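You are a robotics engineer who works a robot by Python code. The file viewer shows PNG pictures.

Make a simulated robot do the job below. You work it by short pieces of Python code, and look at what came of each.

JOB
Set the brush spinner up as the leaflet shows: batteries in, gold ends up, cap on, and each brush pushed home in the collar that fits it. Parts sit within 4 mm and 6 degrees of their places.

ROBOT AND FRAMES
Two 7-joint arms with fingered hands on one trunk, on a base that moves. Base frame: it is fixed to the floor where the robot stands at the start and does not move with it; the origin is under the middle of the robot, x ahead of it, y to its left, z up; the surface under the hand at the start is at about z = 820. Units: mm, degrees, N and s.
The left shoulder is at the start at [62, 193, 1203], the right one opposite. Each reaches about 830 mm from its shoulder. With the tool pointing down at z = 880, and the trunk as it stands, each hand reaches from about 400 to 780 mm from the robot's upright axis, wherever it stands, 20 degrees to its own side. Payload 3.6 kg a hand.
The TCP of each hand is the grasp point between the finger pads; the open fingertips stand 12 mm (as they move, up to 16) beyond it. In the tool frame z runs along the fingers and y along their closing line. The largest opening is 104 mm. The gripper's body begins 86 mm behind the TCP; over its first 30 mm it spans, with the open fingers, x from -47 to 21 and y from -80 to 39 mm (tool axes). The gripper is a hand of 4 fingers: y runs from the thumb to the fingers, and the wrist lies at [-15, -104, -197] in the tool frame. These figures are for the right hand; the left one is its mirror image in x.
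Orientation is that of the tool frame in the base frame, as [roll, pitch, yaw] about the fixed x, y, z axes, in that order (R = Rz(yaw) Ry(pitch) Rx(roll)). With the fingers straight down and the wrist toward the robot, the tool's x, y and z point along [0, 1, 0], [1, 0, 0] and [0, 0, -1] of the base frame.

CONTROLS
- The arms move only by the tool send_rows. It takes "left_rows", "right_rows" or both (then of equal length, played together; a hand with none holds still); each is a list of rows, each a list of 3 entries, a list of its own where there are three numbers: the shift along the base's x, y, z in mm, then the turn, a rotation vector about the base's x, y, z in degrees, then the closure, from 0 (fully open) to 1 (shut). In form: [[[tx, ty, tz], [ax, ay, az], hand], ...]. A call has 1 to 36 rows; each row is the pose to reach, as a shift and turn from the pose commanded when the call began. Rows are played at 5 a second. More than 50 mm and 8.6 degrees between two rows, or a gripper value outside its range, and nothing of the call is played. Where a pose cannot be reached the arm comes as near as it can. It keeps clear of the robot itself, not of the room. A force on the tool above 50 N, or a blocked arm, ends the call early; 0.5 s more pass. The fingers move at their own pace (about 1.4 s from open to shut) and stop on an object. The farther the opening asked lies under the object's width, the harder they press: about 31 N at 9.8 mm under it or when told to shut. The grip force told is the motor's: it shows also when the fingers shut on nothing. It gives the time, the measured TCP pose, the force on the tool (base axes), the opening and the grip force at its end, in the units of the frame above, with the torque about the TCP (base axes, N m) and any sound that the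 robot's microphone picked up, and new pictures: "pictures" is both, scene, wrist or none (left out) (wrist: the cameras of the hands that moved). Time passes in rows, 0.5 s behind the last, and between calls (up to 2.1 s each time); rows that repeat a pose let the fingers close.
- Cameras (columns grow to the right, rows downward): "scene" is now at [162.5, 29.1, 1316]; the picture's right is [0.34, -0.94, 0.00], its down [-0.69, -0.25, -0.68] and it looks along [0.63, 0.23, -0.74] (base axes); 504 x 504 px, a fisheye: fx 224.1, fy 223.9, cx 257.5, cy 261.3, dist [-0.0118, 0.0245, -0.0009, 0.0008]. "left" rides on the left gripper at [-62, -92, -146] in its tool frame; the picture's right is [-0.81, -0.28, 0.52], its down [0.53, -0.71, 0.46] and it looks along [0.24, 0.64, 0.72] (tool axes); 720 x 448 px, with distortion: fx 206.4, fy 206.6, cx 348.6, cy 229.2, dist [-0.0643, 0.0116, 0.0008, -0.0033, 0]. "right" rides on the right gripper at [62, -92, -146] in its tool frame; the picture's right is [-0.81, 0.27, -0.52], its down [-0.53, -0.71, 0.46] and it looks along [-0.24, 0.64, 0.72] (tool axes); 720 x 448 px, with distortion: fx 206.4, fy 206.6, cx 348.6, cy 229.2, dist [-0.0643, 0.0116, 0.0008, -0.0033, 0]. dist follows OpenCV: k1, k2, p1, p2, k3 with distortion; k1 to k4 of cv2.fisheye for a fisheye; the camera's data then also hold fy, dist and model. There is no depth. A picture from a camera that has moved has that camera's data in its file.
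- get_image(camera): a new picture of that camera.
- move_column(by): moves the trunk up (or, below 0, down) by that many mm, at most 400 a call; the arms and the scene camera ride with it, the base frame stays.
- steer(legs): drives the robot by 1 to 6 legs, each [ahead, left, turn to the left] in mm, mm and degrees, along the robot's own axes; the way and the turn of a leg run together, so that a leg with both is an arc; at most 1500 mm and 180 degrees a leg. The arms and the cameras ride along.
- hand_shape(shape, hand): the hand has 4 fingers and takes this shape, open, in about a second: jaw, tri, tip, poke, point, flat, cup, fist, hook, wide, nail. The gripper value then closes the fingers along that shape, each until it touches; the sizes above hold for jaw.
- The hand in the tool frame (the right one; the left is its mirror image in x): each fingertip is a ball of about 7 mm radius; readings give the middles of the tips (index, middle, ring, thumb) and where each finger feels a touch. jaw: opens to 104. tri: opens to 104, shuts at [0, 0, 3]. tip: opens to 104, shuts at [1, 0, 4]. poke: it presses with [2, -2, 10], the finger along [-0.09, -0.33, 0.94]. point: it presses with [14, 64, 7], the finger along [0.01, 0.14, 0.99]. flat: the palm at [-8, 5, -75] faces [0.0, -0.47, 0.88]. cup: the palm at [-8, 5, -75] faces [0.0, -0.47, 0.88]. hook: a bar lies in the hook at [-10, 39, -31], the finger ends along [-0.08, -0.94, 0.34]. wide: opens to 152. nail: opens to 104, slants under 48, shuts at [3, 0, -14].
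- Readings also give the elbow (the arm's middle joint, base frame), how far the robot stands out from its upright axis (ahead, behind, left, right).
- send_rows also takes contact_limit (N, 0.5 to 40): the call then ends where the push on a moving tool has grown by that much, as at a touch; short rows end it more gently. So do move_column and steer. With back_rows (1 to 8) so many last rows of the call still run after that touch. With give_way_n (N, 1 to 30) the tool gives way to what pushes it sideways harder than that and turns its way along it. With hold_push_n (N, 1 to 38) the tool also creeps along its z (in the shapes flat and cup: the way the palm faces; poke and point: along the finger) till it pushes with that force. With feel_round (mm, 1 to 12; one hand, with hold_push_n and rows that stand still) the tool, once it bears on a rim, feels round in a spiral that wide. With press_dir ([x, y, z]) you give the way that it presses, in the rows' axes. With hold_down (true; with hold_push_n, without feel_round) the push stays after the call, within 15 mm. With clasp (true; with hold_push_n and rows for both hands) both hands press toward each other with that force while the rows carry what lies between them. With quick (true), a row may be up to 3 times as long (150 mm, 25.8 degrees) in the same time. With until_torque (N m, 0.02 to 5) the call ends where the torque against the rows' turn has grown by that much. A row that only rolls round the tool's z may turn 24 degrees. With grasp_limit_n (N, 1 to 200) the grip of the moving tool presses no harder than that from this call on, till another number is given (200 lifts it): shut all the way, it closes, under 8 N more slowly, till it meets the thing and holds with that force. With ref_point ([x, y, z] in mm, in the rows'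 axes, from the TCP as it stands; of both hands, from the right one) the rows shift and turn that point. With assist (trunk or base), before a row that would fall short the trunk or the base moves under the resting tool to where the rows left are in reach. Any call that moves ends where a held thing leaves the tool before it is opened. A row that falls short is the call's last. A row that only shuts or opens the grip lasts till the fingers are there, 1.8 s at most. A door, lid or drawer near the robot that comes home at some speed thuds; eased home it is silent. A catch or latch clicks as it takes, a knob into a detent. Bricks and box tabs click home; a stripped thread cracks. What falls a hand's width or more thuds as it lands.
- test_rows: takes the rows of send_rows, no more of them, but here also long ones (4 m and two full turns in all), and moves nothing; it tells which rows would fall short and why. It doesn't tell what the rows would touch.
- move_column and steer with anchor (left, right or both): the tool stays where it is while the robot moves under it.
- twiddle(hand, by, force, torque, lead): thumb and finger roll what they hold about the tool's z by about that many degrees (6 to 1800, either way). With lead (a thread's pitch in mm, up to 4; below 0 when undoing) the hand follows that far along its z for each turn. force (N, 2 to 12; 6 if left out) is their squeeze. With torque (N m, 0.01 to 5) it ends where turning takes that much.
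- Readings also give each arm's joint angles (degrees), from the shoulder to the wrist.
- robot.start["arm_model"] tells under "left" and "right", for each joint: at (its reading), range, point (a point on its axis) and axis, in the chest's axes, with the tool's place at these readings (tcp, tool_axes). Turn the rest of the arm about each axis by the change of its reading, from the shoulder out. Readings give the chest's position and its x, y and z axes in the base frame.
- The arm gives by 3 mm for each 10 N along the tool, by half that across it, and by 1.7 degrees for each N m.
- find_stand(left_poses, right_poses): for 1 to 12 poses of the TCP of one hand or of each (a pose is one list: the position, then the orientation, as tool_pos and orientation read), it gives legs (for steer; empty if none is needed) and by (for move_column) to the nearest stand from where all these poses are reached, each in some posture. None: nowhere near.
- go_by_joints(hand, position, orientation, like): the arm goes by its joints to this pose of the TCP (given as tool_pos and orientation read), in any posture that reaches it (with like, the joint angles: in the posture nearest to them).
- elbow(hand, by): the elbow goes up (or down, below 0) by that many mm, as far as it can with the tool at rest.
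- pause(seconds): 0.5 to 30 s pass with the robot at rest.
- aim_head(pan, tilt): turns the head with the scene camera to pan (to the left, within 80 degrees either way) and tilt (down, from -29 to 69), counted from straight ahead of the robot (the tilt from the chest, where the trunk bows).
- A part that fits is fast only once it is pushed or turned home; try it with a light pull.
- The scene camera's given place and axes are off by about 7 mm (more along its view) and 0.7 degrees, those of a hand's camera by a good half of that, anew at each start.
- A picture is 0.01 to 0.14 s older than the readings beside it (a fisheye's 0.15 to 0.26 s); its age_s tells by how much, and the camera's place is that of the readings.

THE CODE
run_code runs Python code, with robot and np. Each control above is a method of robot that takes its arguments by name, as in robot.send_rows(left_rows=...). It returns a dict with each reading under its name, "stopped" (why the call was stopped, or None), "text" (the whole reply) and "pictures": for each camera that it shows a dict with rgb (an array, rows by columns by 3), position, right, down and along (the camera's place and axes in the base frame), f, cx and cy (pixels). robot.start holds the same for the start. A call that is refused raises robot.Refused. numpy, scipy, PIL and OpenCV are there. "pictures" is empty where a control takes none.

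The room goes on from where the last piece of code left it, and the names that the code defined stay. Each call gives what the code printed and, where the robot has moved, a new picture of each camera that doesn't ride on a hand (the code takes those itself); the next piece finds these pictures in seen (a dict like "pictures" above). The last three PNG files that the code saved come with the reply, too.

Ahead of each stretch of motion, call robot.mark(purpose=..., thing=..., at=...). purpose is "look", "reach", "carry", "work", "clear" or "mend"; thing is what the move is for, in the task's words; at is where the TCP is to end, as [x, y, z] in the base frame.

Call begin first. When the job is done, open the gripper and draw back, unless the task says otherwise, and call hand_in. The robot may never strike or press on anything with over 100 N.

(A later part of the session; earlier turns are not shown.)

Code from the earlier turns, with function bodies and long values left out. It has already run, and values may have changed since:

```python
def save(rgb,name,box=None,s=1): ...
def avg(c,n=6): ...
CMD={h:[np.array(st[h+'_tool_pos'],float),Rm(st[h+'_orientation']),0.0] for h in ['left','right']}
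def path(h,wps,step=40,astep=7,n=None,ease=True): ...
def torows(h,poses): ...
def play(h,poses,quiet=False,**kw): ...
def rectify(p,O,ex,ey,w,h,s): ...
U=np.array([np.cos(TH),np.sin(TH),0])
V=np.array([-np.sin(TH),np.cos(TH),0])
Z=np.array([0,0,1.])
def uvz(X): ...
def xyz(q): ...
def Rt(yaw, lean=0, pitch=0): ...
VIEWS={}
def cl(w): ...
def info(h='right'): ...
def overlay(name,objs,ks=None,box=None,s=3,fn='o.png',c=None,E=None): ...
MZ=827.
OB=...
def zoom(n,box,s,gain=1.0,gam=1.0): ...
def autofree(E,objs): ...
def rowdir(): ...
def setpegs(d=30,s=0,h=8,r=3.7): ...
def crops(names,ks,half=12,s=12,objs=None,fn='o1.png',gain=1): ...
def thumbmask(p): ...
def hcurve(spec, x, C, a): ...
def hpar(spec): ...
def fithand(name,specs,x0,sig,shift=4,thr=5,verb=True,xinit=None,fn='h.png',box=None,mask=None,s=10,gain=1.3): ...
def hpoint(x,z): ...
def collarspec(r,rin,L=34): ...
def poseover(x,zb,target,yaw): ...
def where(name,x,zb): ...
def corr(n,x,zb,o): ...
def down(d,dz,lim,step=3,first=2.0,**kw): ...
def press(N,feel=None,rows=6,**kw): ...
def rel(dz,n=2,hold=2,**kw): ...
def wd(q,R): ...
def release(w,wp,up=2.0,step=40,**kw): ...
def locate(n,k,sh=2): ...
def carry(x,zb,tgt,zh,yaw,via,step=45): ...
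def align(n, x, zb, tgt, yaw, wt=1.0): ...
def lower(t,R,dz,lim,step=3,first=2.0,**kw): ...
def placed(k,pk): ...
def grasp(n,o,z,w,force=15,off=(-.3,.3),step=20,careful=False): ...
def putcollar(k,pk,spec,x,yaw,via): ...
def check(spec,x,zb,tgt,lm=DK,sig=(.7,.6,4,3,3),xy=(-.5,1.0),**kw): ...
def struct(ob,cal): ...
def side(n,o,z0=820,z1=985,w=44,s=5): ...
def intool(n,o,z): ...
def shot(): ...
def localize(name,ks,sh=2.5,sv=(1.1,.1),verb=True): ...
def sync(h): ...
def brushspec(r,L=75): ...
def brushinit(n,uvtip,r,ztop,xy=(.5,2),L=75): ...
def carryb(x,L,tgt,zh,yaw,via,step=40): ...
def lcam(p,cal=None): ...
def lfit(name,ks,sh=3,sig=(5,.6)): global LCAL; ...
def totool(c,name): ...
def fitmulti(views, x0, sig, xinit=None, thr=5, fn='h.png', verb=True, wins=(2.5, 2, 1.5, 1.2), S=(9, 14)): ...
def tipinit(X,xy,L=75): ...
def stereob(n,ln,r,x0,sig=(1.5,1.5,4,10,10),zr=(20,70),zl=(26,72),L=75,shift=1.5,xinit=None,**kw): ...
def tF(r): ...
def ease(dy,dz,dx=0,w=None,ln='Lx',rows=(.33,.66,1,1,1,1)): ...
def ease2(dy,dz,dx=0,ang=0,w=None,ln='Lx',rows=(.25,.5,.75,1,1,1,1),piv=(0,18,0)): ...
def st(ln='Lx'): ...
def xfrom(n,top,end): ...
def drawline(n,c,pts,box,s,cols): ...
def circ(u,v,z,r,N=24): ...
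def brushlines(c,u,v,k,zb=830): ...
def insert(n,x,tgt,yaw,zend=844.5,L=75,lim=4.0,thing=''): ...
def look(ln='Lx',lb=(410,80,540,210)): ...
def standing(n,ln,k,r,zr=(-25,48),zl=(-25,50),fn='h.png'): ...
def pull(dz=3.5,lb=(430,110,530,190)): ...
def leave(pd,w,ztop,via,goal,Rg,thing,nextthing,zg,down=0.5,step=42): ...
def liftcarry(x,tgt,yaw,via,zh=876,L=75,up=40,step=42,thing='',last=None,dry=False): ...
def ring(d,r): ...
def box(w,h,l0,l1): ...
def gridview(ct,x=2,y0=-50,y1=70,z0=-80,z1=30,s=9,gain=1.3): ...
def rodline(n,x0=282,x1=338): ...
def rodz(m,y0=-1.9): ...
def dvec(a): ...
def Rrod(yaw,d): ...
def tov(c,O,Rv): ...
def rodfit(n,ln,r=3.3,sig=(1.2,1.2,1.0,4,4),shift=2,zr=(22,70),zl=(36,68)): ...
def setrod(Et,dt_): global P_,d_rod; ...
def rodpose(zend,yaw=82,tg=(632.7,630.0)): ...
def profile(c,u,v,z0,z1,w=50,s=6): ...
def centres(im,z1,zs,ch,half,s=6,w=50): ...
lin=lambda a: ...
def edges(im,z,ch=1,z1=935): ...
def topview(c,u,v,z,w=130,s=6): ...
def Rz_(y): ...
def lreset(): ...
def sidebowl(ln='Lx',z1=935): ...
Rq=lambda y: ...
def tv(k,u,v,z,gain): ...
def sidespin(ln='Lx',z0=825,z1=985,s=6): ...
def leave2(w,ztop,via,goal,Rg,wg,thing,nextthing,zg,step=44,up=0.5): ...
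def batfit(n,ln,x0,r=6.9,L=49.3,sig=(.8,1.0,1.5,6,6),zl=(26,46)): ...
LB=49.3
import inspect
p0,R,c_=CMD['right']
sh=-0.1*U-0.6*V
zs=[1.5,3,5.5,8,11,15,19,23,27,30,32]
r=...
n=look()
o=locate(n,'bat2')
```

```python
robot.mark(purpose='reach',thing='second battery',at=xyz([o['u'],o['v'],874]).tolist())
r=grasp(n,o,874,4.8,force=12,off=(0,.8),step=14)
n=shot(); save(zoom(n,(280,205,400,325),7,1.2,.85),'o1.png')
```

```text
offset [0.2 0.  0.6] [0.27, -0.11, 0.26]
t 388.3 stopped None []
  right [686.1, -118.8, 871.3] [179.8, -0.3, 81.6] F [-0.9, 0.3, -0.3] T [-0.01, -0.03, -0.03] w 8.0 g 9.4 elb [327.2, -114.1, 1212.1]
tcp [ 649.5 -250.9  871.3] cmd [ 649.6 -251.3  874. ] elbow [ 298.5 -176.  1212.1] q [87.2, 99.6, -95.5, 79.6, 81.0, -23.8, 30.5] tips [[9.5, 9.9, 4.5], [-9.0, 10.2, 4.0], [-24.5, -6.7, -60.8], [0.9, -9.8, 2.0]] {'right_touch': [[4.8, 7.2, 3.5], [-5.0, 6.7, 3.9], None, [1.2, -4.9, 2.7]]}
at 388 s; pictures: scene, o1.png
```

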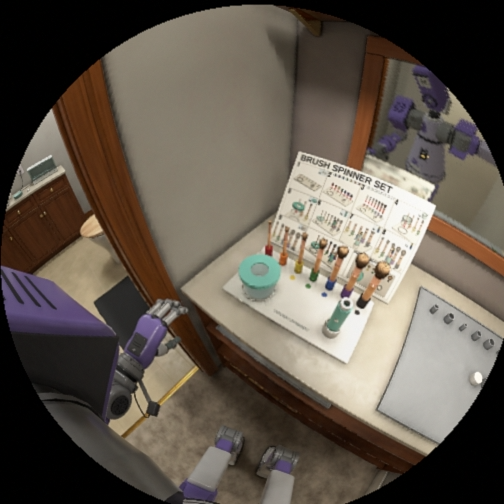

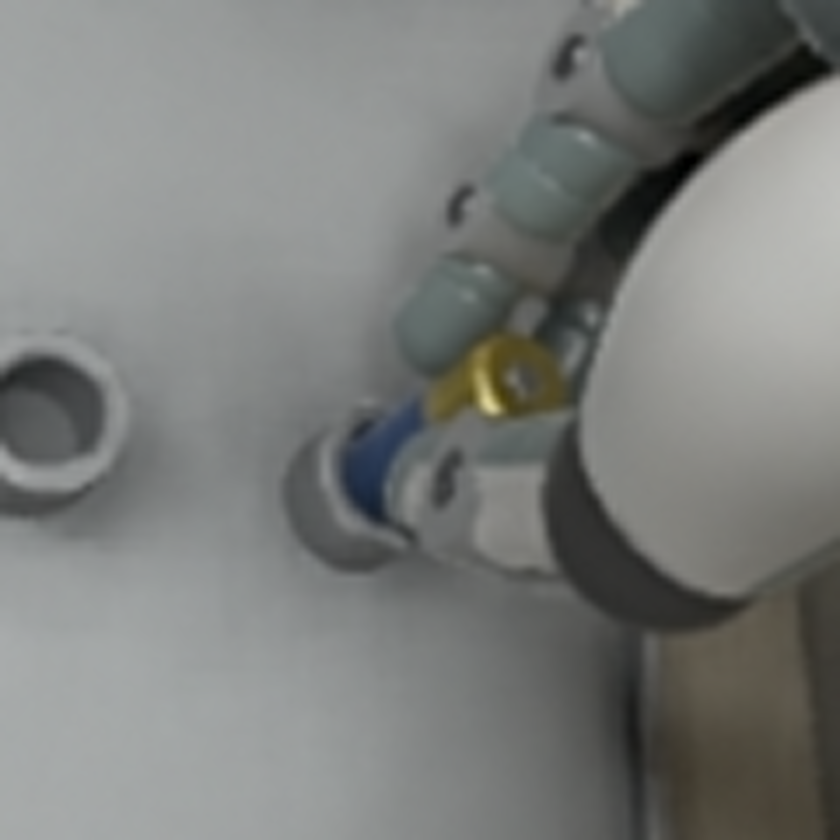

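```python
localize(n,['cap'])
x=xfrom(n,[o['u'],o['v'],880],[o['u'],o['v'],805]); print(x)
xg=np.array([0.6,2.3,x[2],4.0,1.0]); print(hpoint(xg,0),hpoint(xg,50))
r=liftcarry(xg,{'u':529.6,'v':364.0},30,[([645,-170,935],-14),([618,40,990],2),([585,200,1015],16),([550,305,1022],26)],zh=967,L=50,up=30,thing='second battery',last=Z*6-V*20+U*5)
n=look(); save(sidespin('Lx',900,1030,6),'o3.png')
```

```text
localized on 1 [0.17, 0.74, -0.33, -0.01, -0.01, -0.01]
[ -1.8   1.6 -12.    0.2  -0.3]
(array([ 0.4,  3.1, -8.5]), array([ 0. , -0.1,  1. ])) (array([ 1.3, -0.4, 41.4]), array([ 0. , -0.1,  1. ]))
t 393.0 stopped None []
  right [445.5, 459.8, 1004.7] [175.9, 1.3, 130.9] F [-0.3, -0.5, 0.1] T [0.01, 0.02, 0.01] w 8.0 g 10.3 elb [500.5, 122.5, 1159.0]
tcp [ 527.   363.6 1004.7] cmd [ 527.7  362.3 1008.3] elbow [ 514.8   22.1 1159. ] q [103.5, 42.5, -80.0, 139.2, 45.0, -92.9, 79.4] tips [[8.4, 10.0, 3.1], [-8.8, 9.6, 3.8], [-26.0, -4.6, -66.4], [-0.3, -10.2, 1.8]] {'right_touch': [[4.8, 6.6, 2.8], [-5.2, 7.4, 3.9], None, [-0.5, -4.7, 2.5]]}
at 393 s; pictures: scene, o1.png, o3.png
```

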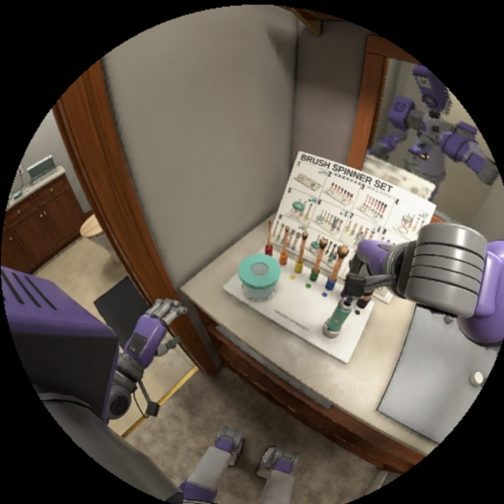

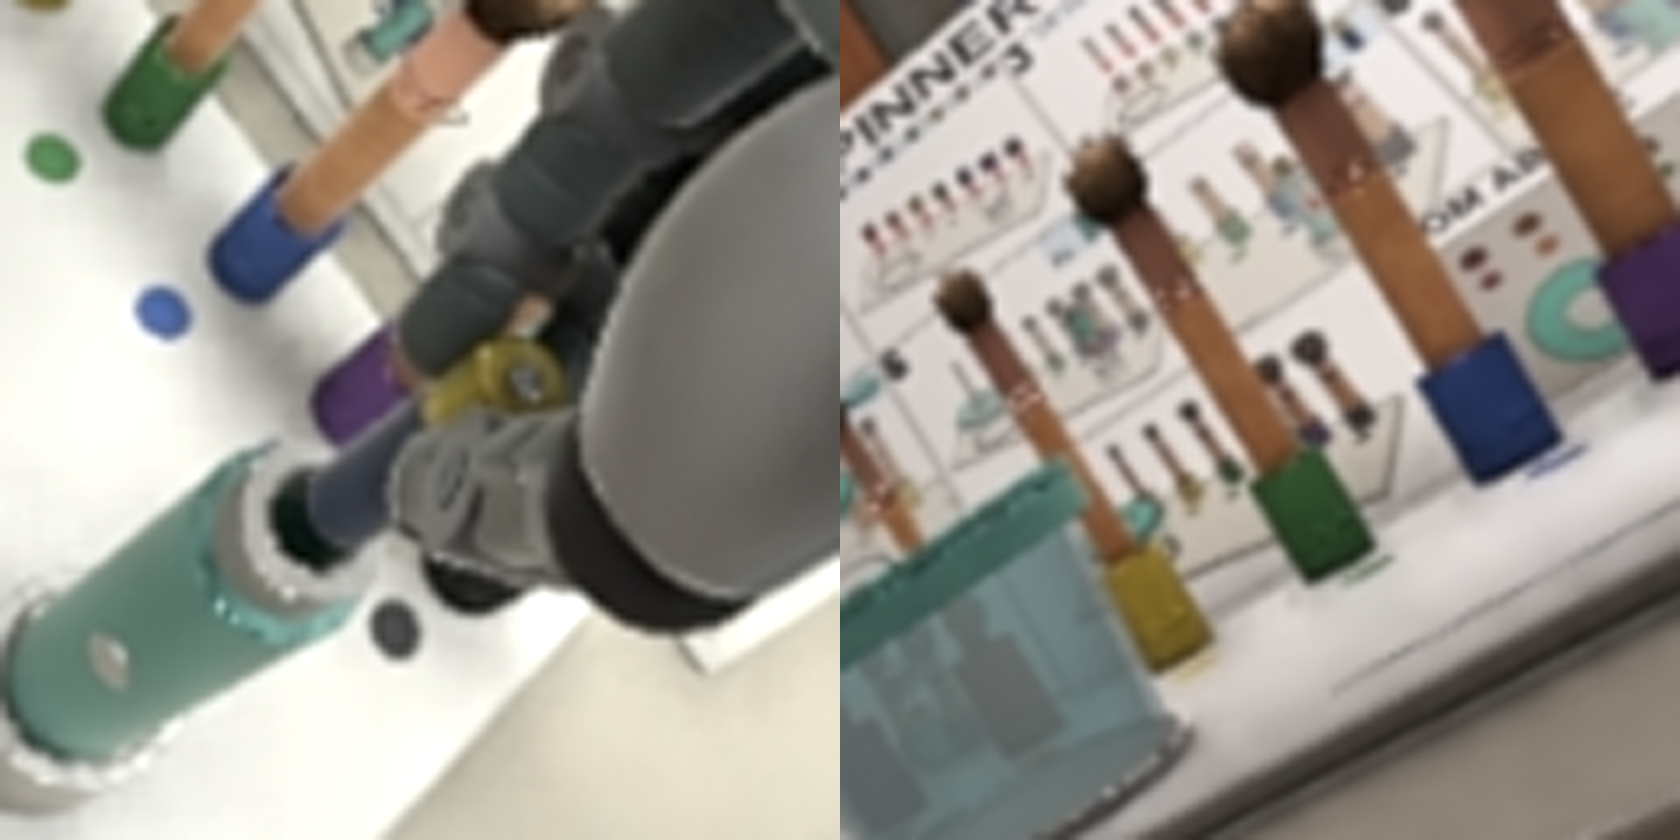

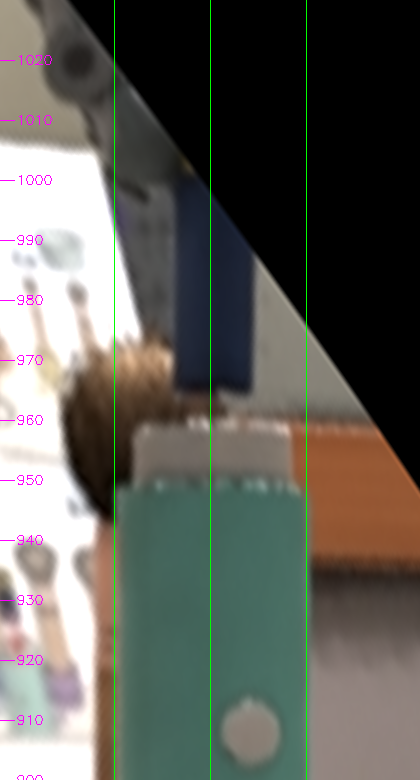

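```python
localize(n,['dY','dG','dB','dP','blue','green','yellow','sock','body2'])
lreset(); lfit('Lx',['green','blue','purple','yellow','sock'],sig=(2,.25))
nk=locate(n,'neck2')
x3=batfit(n,'Lx',x0=[0,2.3,-10.5,3,1])
x3=batfit(n,'Lx',x0=x3)
print(x3)
save(sidespin('Lx',900,1030,6),'o3.png')
```

```text
localized on 8 [0.19, 0.03, 1.05, -0.01, 0.02, 0.07]
left cam [-1.45, 3.08, 0.08, -0.22, -0.21, -0.16] n 183 med 0.13
located neck2 529.9 364.8 was 530.2 364.5 n 26
stereo [-0.6, 2.3, -10.69, 2.21, 0.48] sd [0.3 0.3 0.3 0.6 0.6] n [np.int64(46), np.int64(42)] med 0.22
end [531.8 363.9 964.5] tilt [2.  0.3]
stereo [-0.7, 2.46, -10.62, 2.46, 0.57] sd [0.3 0.3 0.3 0.7 0.6] n [np.int64(46), np.int64(42)] med 0.29
end [531.8 363.9 964.4] tilt [1.7 0.2]
[ -0.7   2.5 -10.6   2.5   0.6]
at 393 s; pictures: h.png, o3.png
```

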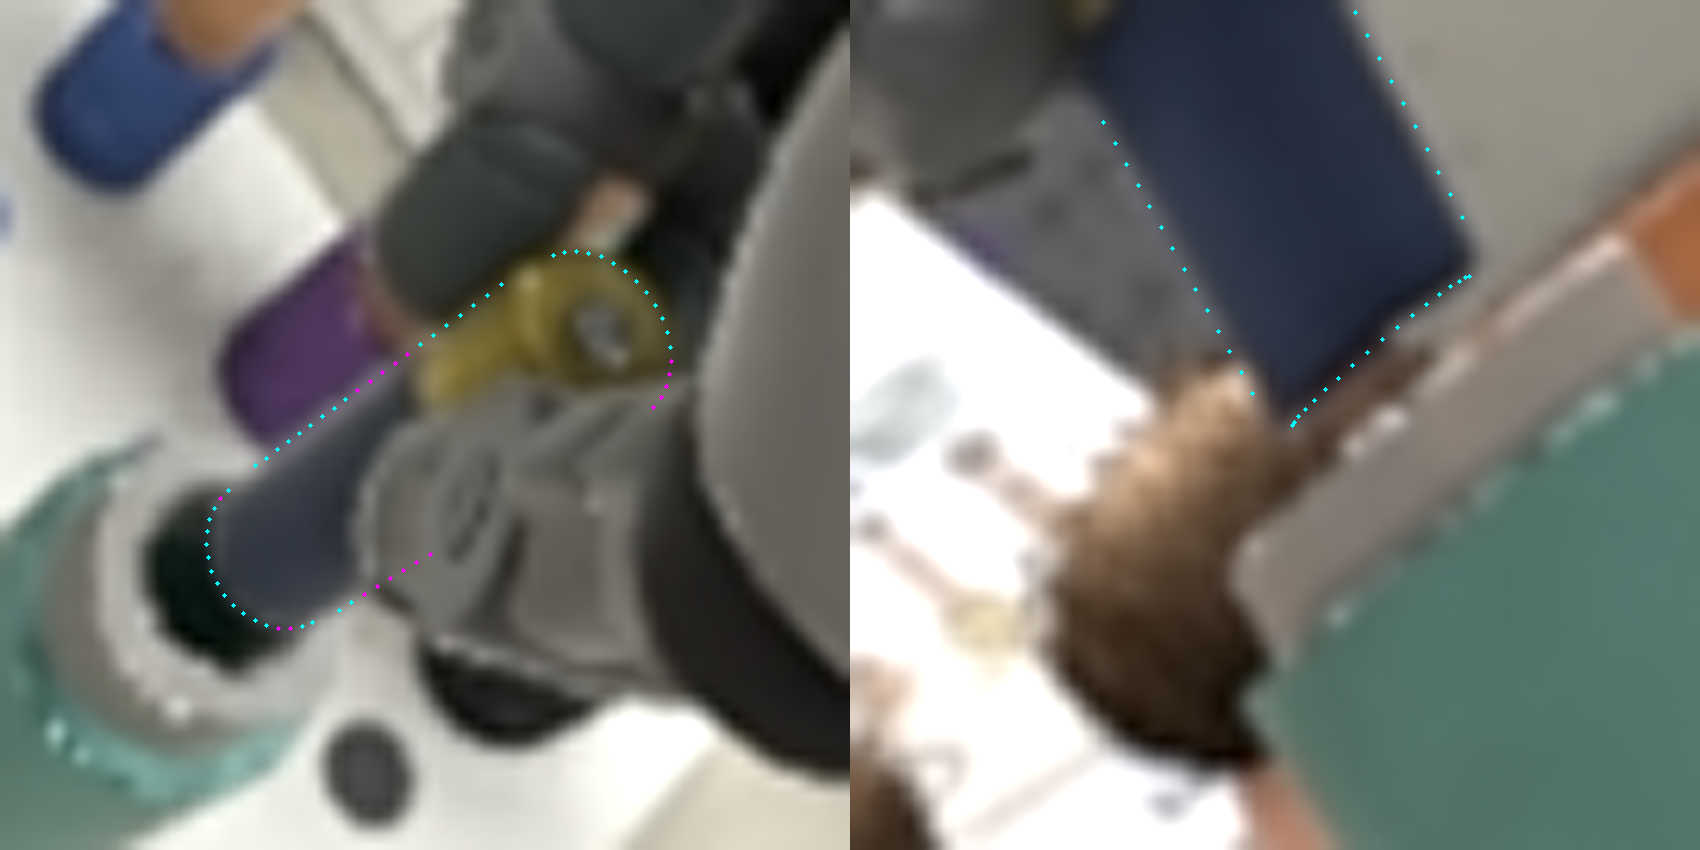

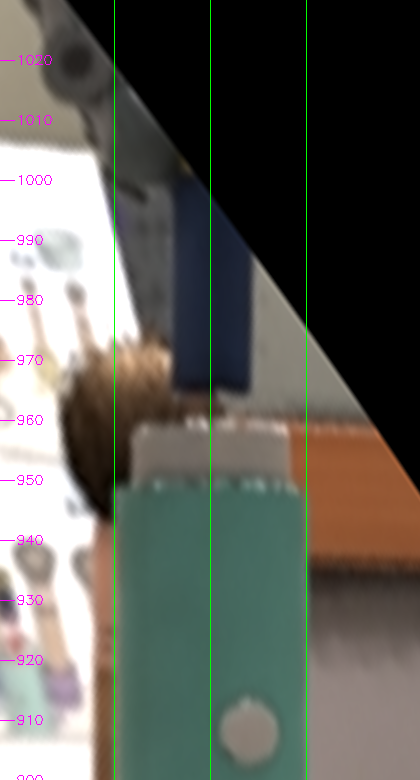

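```python
tg={'u':nk['u']+.1,'v':nk['v']+.1}
t,R,z=align(n,x3,LB,tg,30); c_=CMD['right'][2]
print(uvz(t)-uvz(CMD['right'][0]),z)
robot.mark(purpose='work',thing='second battery into the spinner',at=(t-Z*32).tolist())
zs=[1,2.5,4.5,7,10,14,18,22,26,29.5,32]
r=play('right',[(t-Z*d,R,c_) for d in zs],contact_limit=3.5); info()
n=look(); save(sidespin('Lx',900,1030,6),'o3.png')
```

```text
offset [ 0.2  0.8 -1.9] [-0.14, -0.21, -0.38]
[-0.5  1.1  0.1] 964.4409249191762
t 395.5 stopped None []
  right [445.8, 462.0, 973.8] [177.5, 0.6, 131.4] F [-0.3, -0.6, -1.2] T [-0.02, 0.05, 0.02] w 8.0 g 10.6 elb [498.6, 117.8, 1140.8]
tcp [527.7 365.7 973.8] cmd [527.4 364.2 974.5] elbow [ 512.    17.8 1140.8] q [99.4, 43.0, -82.1, 137.4, 41.1, -89.5, 78.5] tips [[8.1, 9.2, 3.1], [-8.8, 9.6, 3.8], [-26.0, -4.6, -66.4], [-0.3, -10.2, 1.8]] {'right_touch': [[4.4, 6.4, 2.7], [-6.0, 6.8, 4.4], None, [-0.2, -4.9, 3.4]]}
at 396 s; pictures: scene, o1.png, o3.png
```

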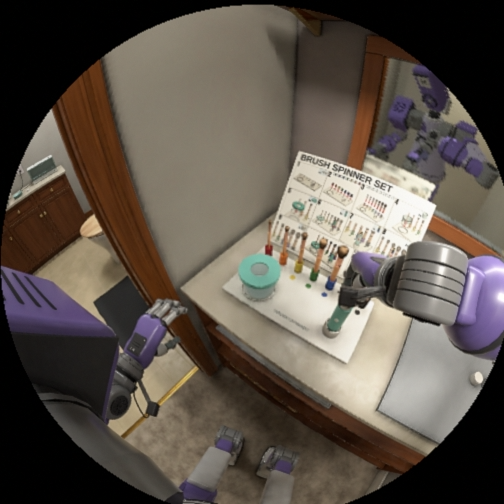

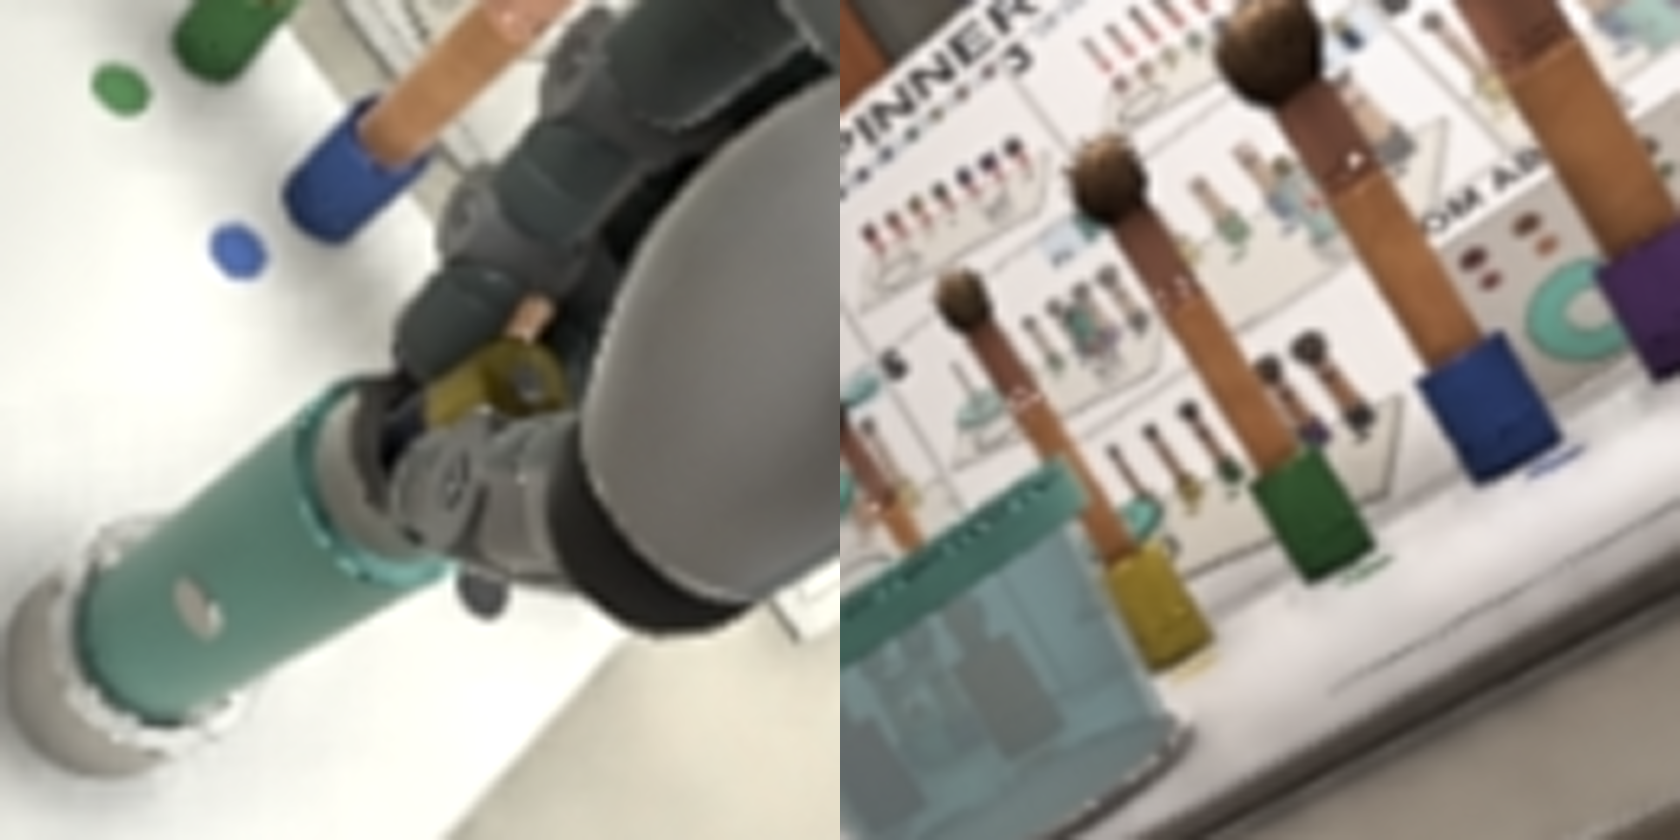

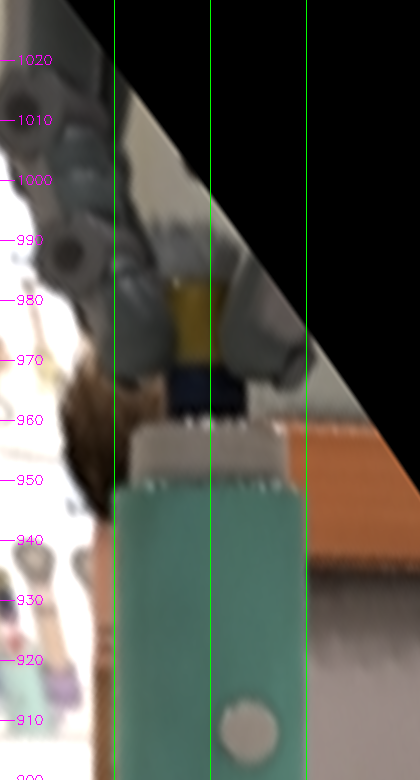

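```python
p0,R0,c_=CMD['right']; q=uvz(p0)
robot.mark(purpose='clear',thing='second battery',at=(p0+Z*28).tolist())
r=play('right',[(p0+Z*.5,R0,cl(28)),(p0+Z*6,R0,cl(29)),(p0+Z*17,R0,cl(31)),(p0+Z*28-V*3,R0,cl(34))])
print([l for l in r['text'].split('\n') if not l.startswith(('left','right_','clock','trunk','robot','stands','chest','head','right j'))])
n=look(); save(sidespin('Lx',825,1000,5),'o3.png')
```

```text
t 397.8 stopped None []
  right [446.1, 458.3, 1001.8] [177.4, 0.4, 131.5] F [-0.7, -0.1, -0.3] T [0.01, -0.02, 0.0] w 34.9 g 0.0 elb [503.7, 116.8, 1157.0]
[]
at 398 s; pictures: scene, o1.png, o3.png
```

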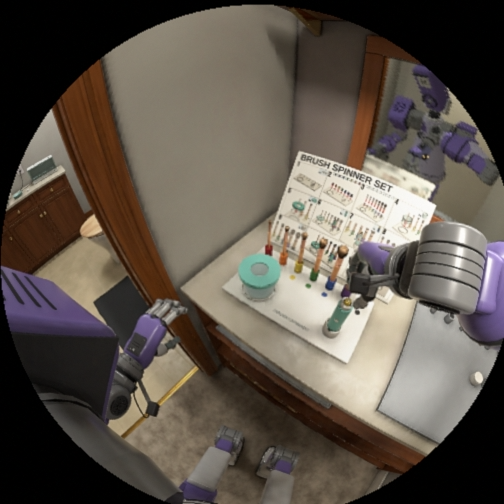

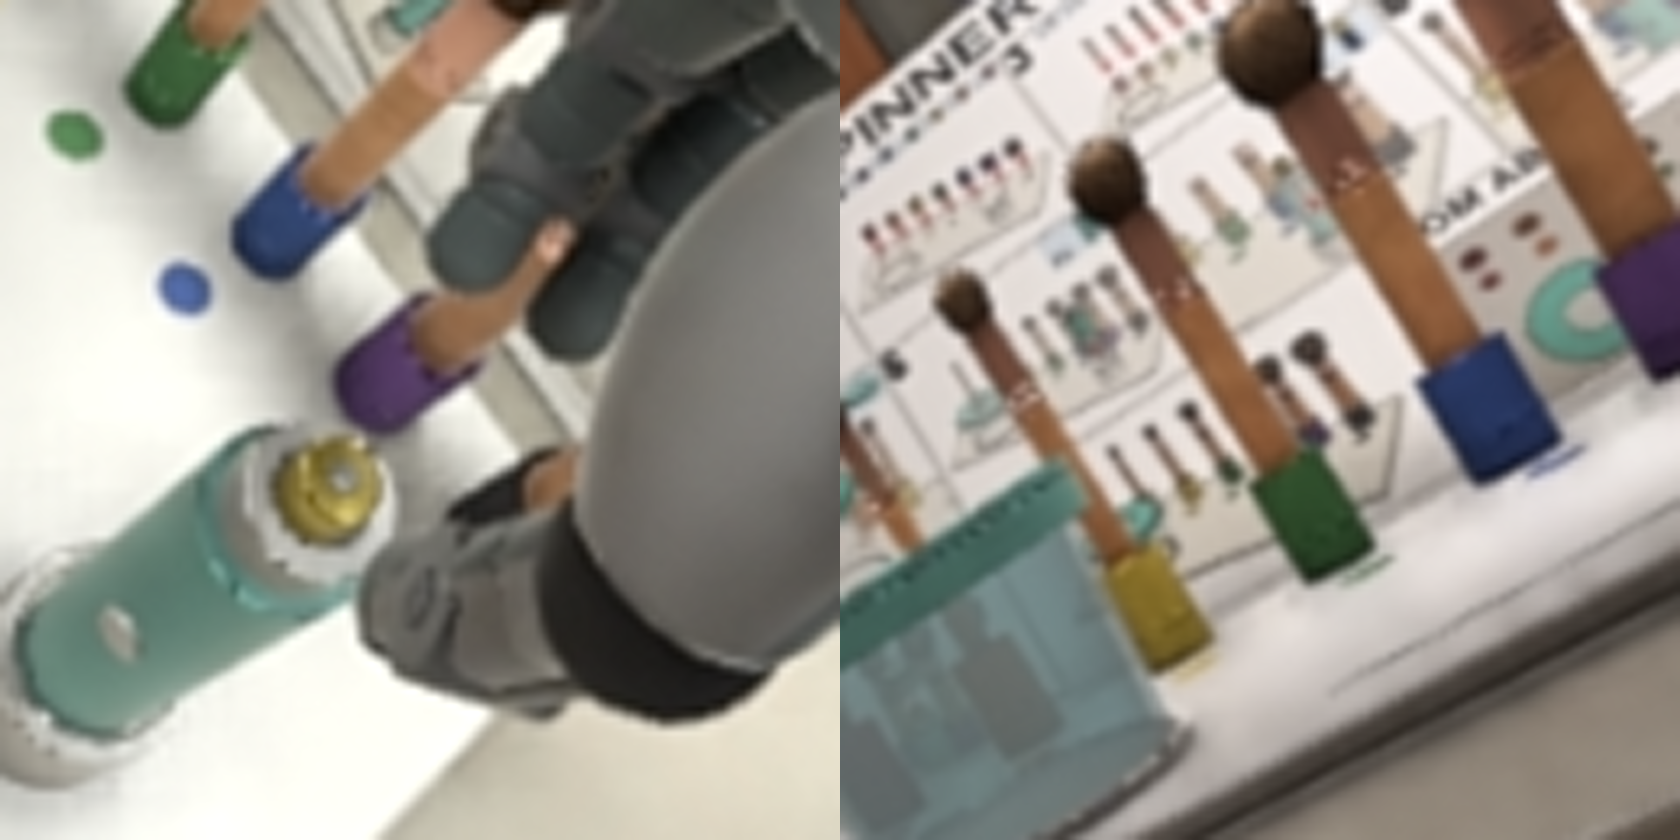

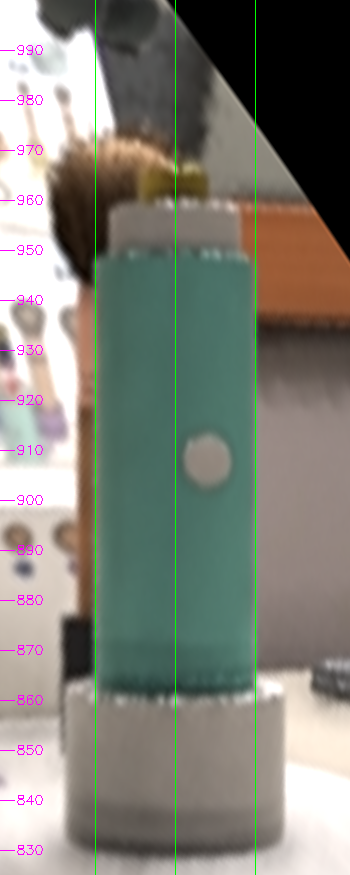

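```python
print([k for k in VIEWS][:40], len(VIEWS))
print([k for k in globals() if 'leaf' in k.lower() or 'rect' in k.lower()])
import os; print(sorted(os.listdir('.'))[:80])
p=avg('scene',10); 
save(p['rgb'],'o1.png',box=(270,140,445,310),s=7)
save(VIEWS['Lx']['rgb'],'o2.png',s=2)
```

```text
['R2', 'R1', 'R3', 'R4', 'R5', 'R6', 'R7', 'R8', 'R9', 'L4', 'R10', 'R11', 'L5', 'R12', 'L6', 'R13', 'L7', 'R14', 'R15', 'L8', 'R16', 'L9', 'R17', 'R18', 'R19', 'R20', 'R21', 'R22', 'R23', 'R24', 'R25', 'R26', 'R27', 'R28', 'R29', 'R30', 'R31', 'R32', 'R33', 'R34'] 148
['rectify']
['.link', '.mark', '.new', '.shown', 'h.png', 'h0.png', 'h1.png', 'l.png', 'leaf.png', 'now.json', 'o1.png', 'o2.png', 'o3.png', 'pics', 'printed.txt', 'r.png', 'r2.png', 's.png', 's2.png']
at 398 s; pictures: o1.png, o2.png
```

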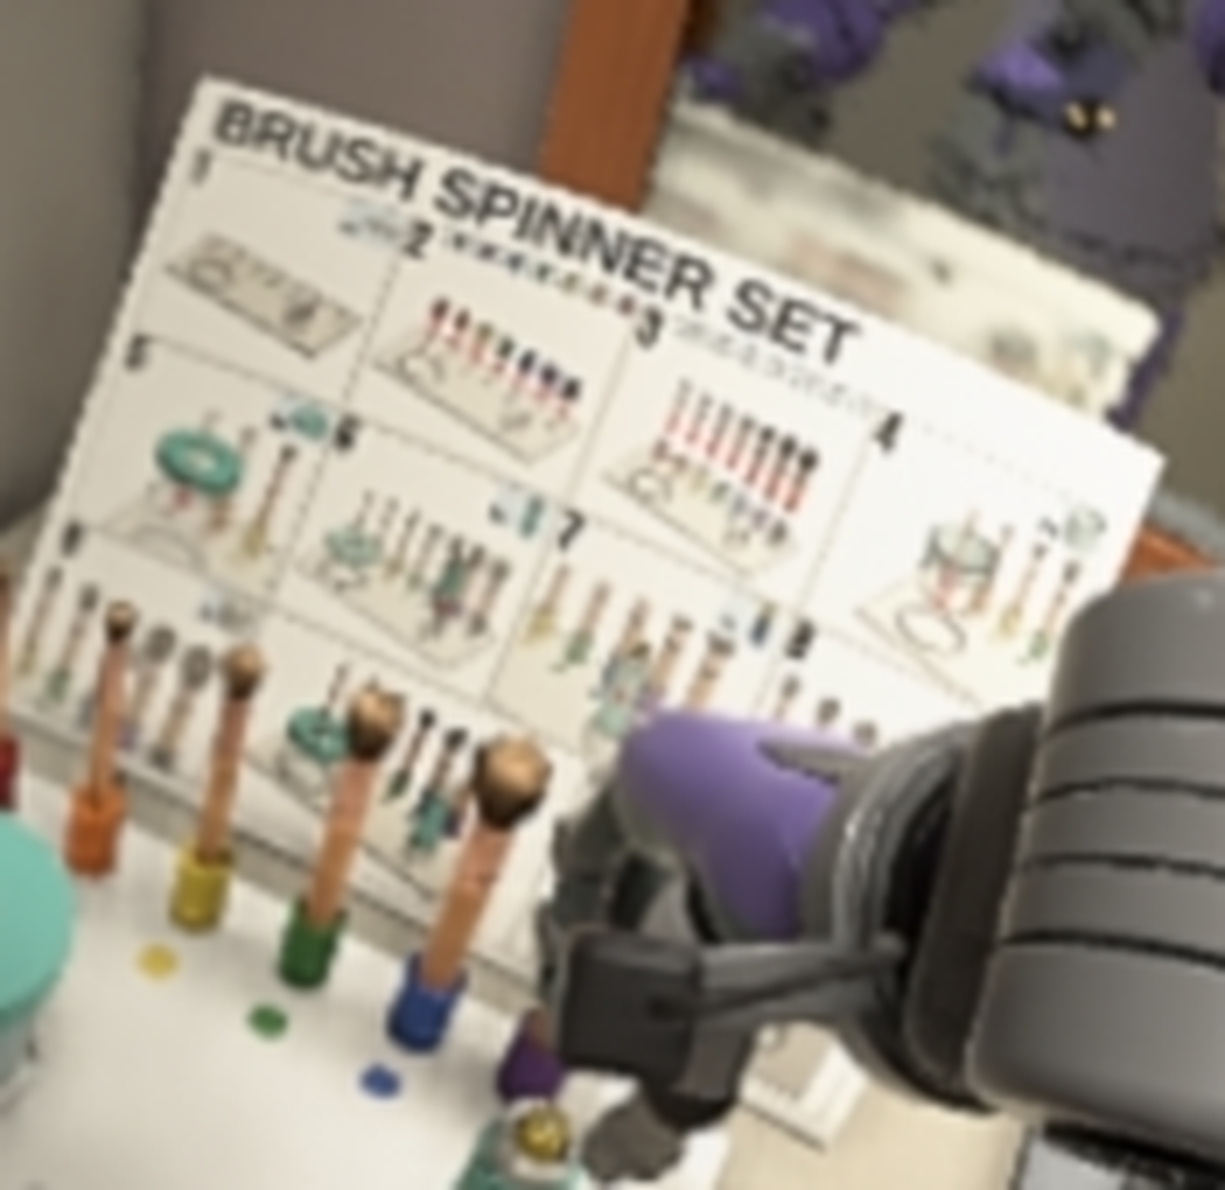

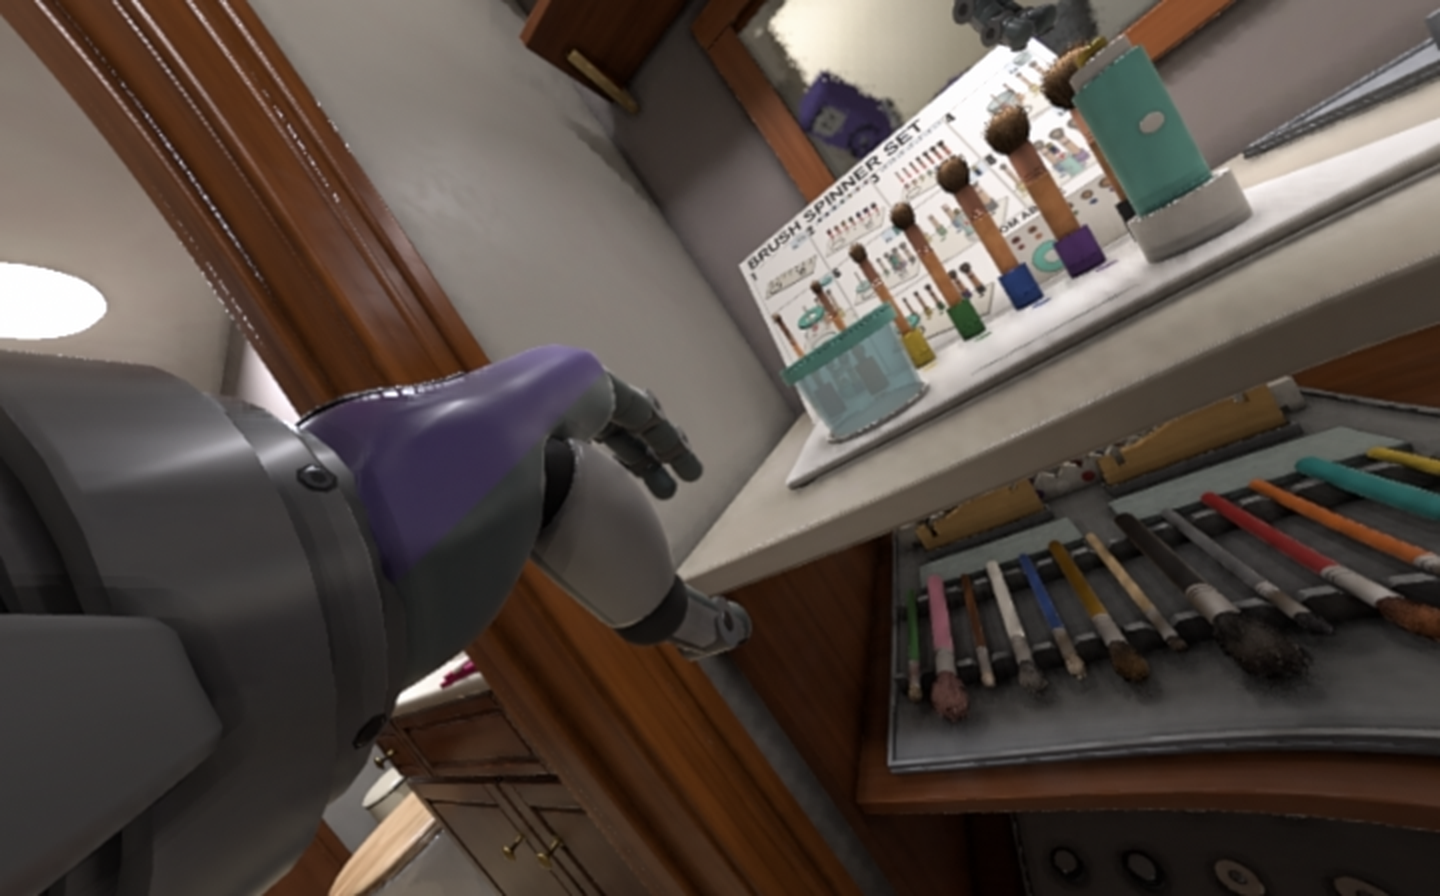

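```python
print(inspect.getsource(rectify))
import PIL.Image as I
im=np.array(I.open('leaf.png').convert('RGB')); print(im.shape); save(im,'o1.png')
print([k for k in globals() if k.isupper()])
```

```text
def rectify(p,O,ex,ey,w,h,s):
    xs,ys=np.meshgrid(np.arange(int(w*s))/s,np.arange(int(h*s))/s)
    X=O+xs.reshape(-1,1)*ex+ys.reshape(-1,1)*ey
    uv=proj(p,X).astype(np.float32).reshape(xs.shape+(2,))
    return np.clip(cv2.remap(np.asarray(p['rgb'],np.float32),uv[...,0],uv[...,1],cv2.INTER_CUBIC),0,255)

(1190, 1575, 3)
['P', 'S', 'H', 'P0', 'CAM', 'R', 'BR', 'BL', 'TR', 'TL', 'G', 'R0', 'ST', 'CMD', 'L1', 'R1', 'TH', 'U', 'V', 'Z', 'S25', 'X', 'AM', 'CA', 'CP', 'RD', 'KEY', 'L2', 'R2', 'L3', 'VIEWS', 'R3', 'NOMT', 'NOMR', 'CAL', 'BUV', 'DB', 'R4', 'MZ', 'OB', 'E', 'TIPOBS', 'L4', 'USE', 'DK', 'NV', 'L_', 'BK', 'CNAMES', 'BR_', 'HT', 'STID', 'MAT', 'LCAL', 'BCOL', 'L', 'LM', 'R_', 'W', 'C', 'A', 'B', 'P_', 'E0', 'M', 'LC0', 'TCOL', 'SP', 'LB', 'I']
at 398 s; pictures: o1.png
```

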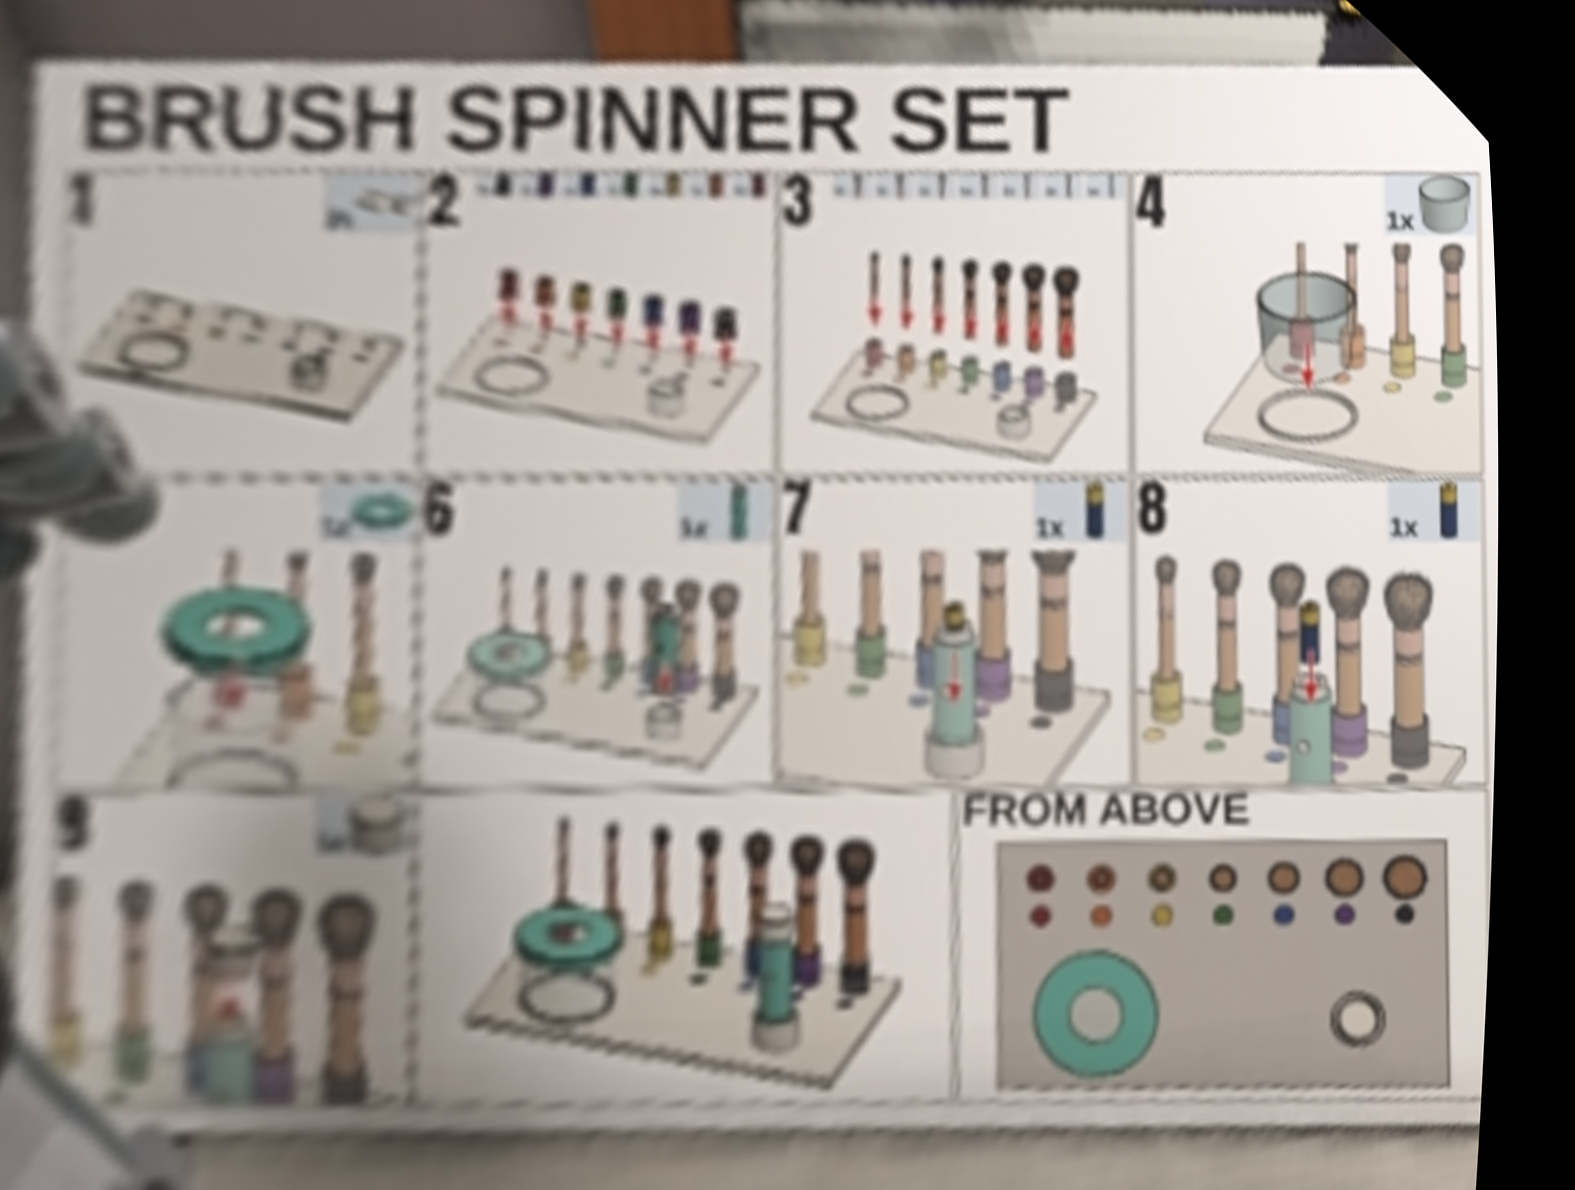

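```python
nB=n
localize(n,['dY','dG','dB','dP','blue','green','yellow','sock','body2'])
o=OB['cap']
wp=[(xyz([565,270,1002]),Rt(15),None),(xyz([612,80,965]),Rt(0),None),(xyz([622,-55,908]),Rt(-10),cl(48)),(xyz([o['u']-.5,o['v']+.3,882]),Rt(-10),cl(48))]
ps=path('right',wp,44)
tx=robot.test_rows(right_rows=torows('right',ps))['text']; print(tx,len(ps))
if tx.startswith('every'):
    robot.mark(purpose='reach',thing='cap',at=xyz([o['u'],o['v'],849]).tolist())
    r=play('right',ps); info()
    n=shot(); save(zoom(n,(260,190,420,350),6,1.1,.9),'o1.png'); save(VIEWS[n]['rgb'],'o2.png')
```

```text
localized on 8 [0.93, -0.82, 0.29, -0.01, -0.0, 0.01]
every row is in reach
right fingertips at the last pose, as now bent (base frame): [[651.0, 52.0, 878.0], [652.0, 34.0, 878.0], [621.0, 17.0, 937.0], [602.0, 40.0, 879.0]] 13
t 400.8 stopped None []
  right [627.7, 42.3, 880.8] [-179.9, -0.2, 91.8] F [-0.3, -0.5, 0.6] T [-0.01, 0.01, 0.0] w 47.6 g 0.1 elb [317.1, -118.8, 1223.6]
tcp [623.8 -81.5 880.8] cmd [623.7 -82.  882. ] elbow [ 287.7 -178.6 1223.6] q [88.0, 102.0, -93.2, 112.7, 44.4, -37.3, 66.1] tips [[9.4, 30.0, 4.7], [-9.3, 30.2, 4.5], [-25.4, -7.2, -55.1], [0.1, -32.5, 3.2]] {}
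at 401 s; pictures: scene, o1.png, o2.png
```

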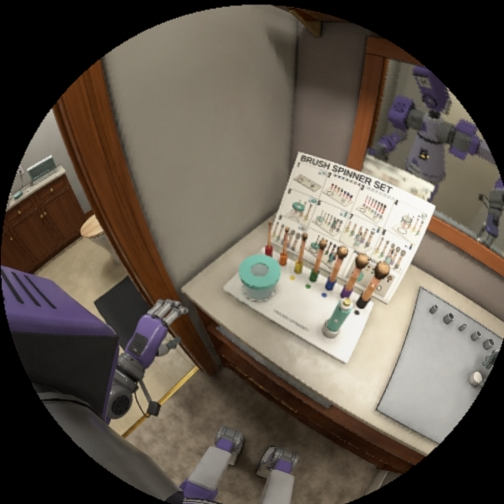

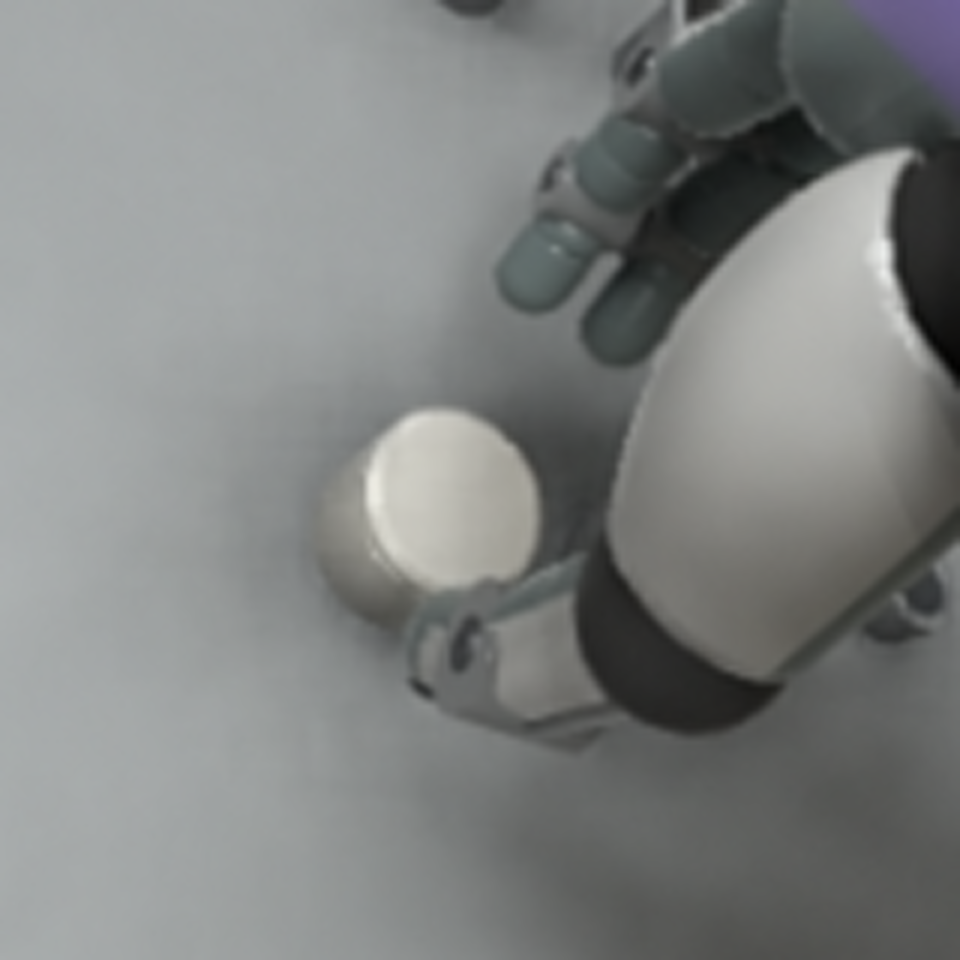

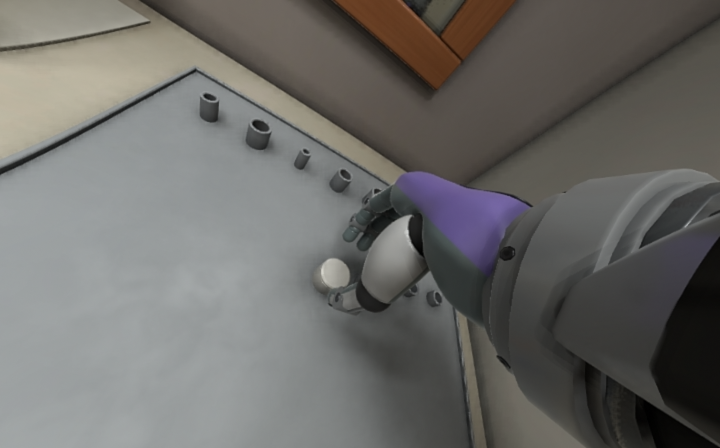

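```python
print(MZ, [k for k in OB])
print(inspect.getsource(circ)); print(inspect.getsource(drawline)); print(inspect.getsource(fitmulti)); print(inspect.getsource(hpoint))
o=locate(n,'cap')
print(intool(n,o,849))
overlay(n,dict(OB,cap=o),['cap'],box=(300,245,370,315),s=12,fn='o1.png')
```

```text
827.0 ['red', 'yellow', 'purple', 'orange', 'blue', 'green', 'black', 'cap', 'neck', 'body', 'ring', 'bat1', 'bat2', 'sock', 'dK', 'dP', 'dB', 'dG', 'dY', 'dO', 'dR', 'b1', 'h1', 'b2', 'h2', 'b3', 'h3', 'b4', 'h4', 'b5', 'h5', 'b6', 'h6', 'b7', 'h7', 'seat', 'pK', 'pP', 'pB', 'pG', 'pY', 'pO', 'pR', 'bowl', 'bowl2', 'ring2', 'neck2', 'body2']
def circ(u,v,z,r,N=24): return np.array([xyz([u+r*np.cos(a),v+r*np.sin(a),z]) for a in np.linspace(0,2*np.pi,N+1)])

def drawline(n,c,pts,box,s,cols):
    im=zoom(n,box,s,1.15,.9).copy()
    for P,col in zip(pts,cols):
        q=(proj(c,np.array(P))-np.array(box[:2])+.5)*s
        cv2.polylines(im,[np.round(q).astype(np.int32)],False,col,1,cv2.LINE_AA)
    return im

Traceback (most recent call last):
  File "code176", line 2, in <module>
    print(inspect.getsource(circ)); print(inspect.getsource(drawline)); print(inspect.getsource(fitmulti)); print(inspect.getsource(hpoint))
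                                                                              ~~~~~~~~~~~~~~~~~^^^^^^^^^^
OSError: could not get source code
at 401 s; pictures: none, as the robot has not moved
```

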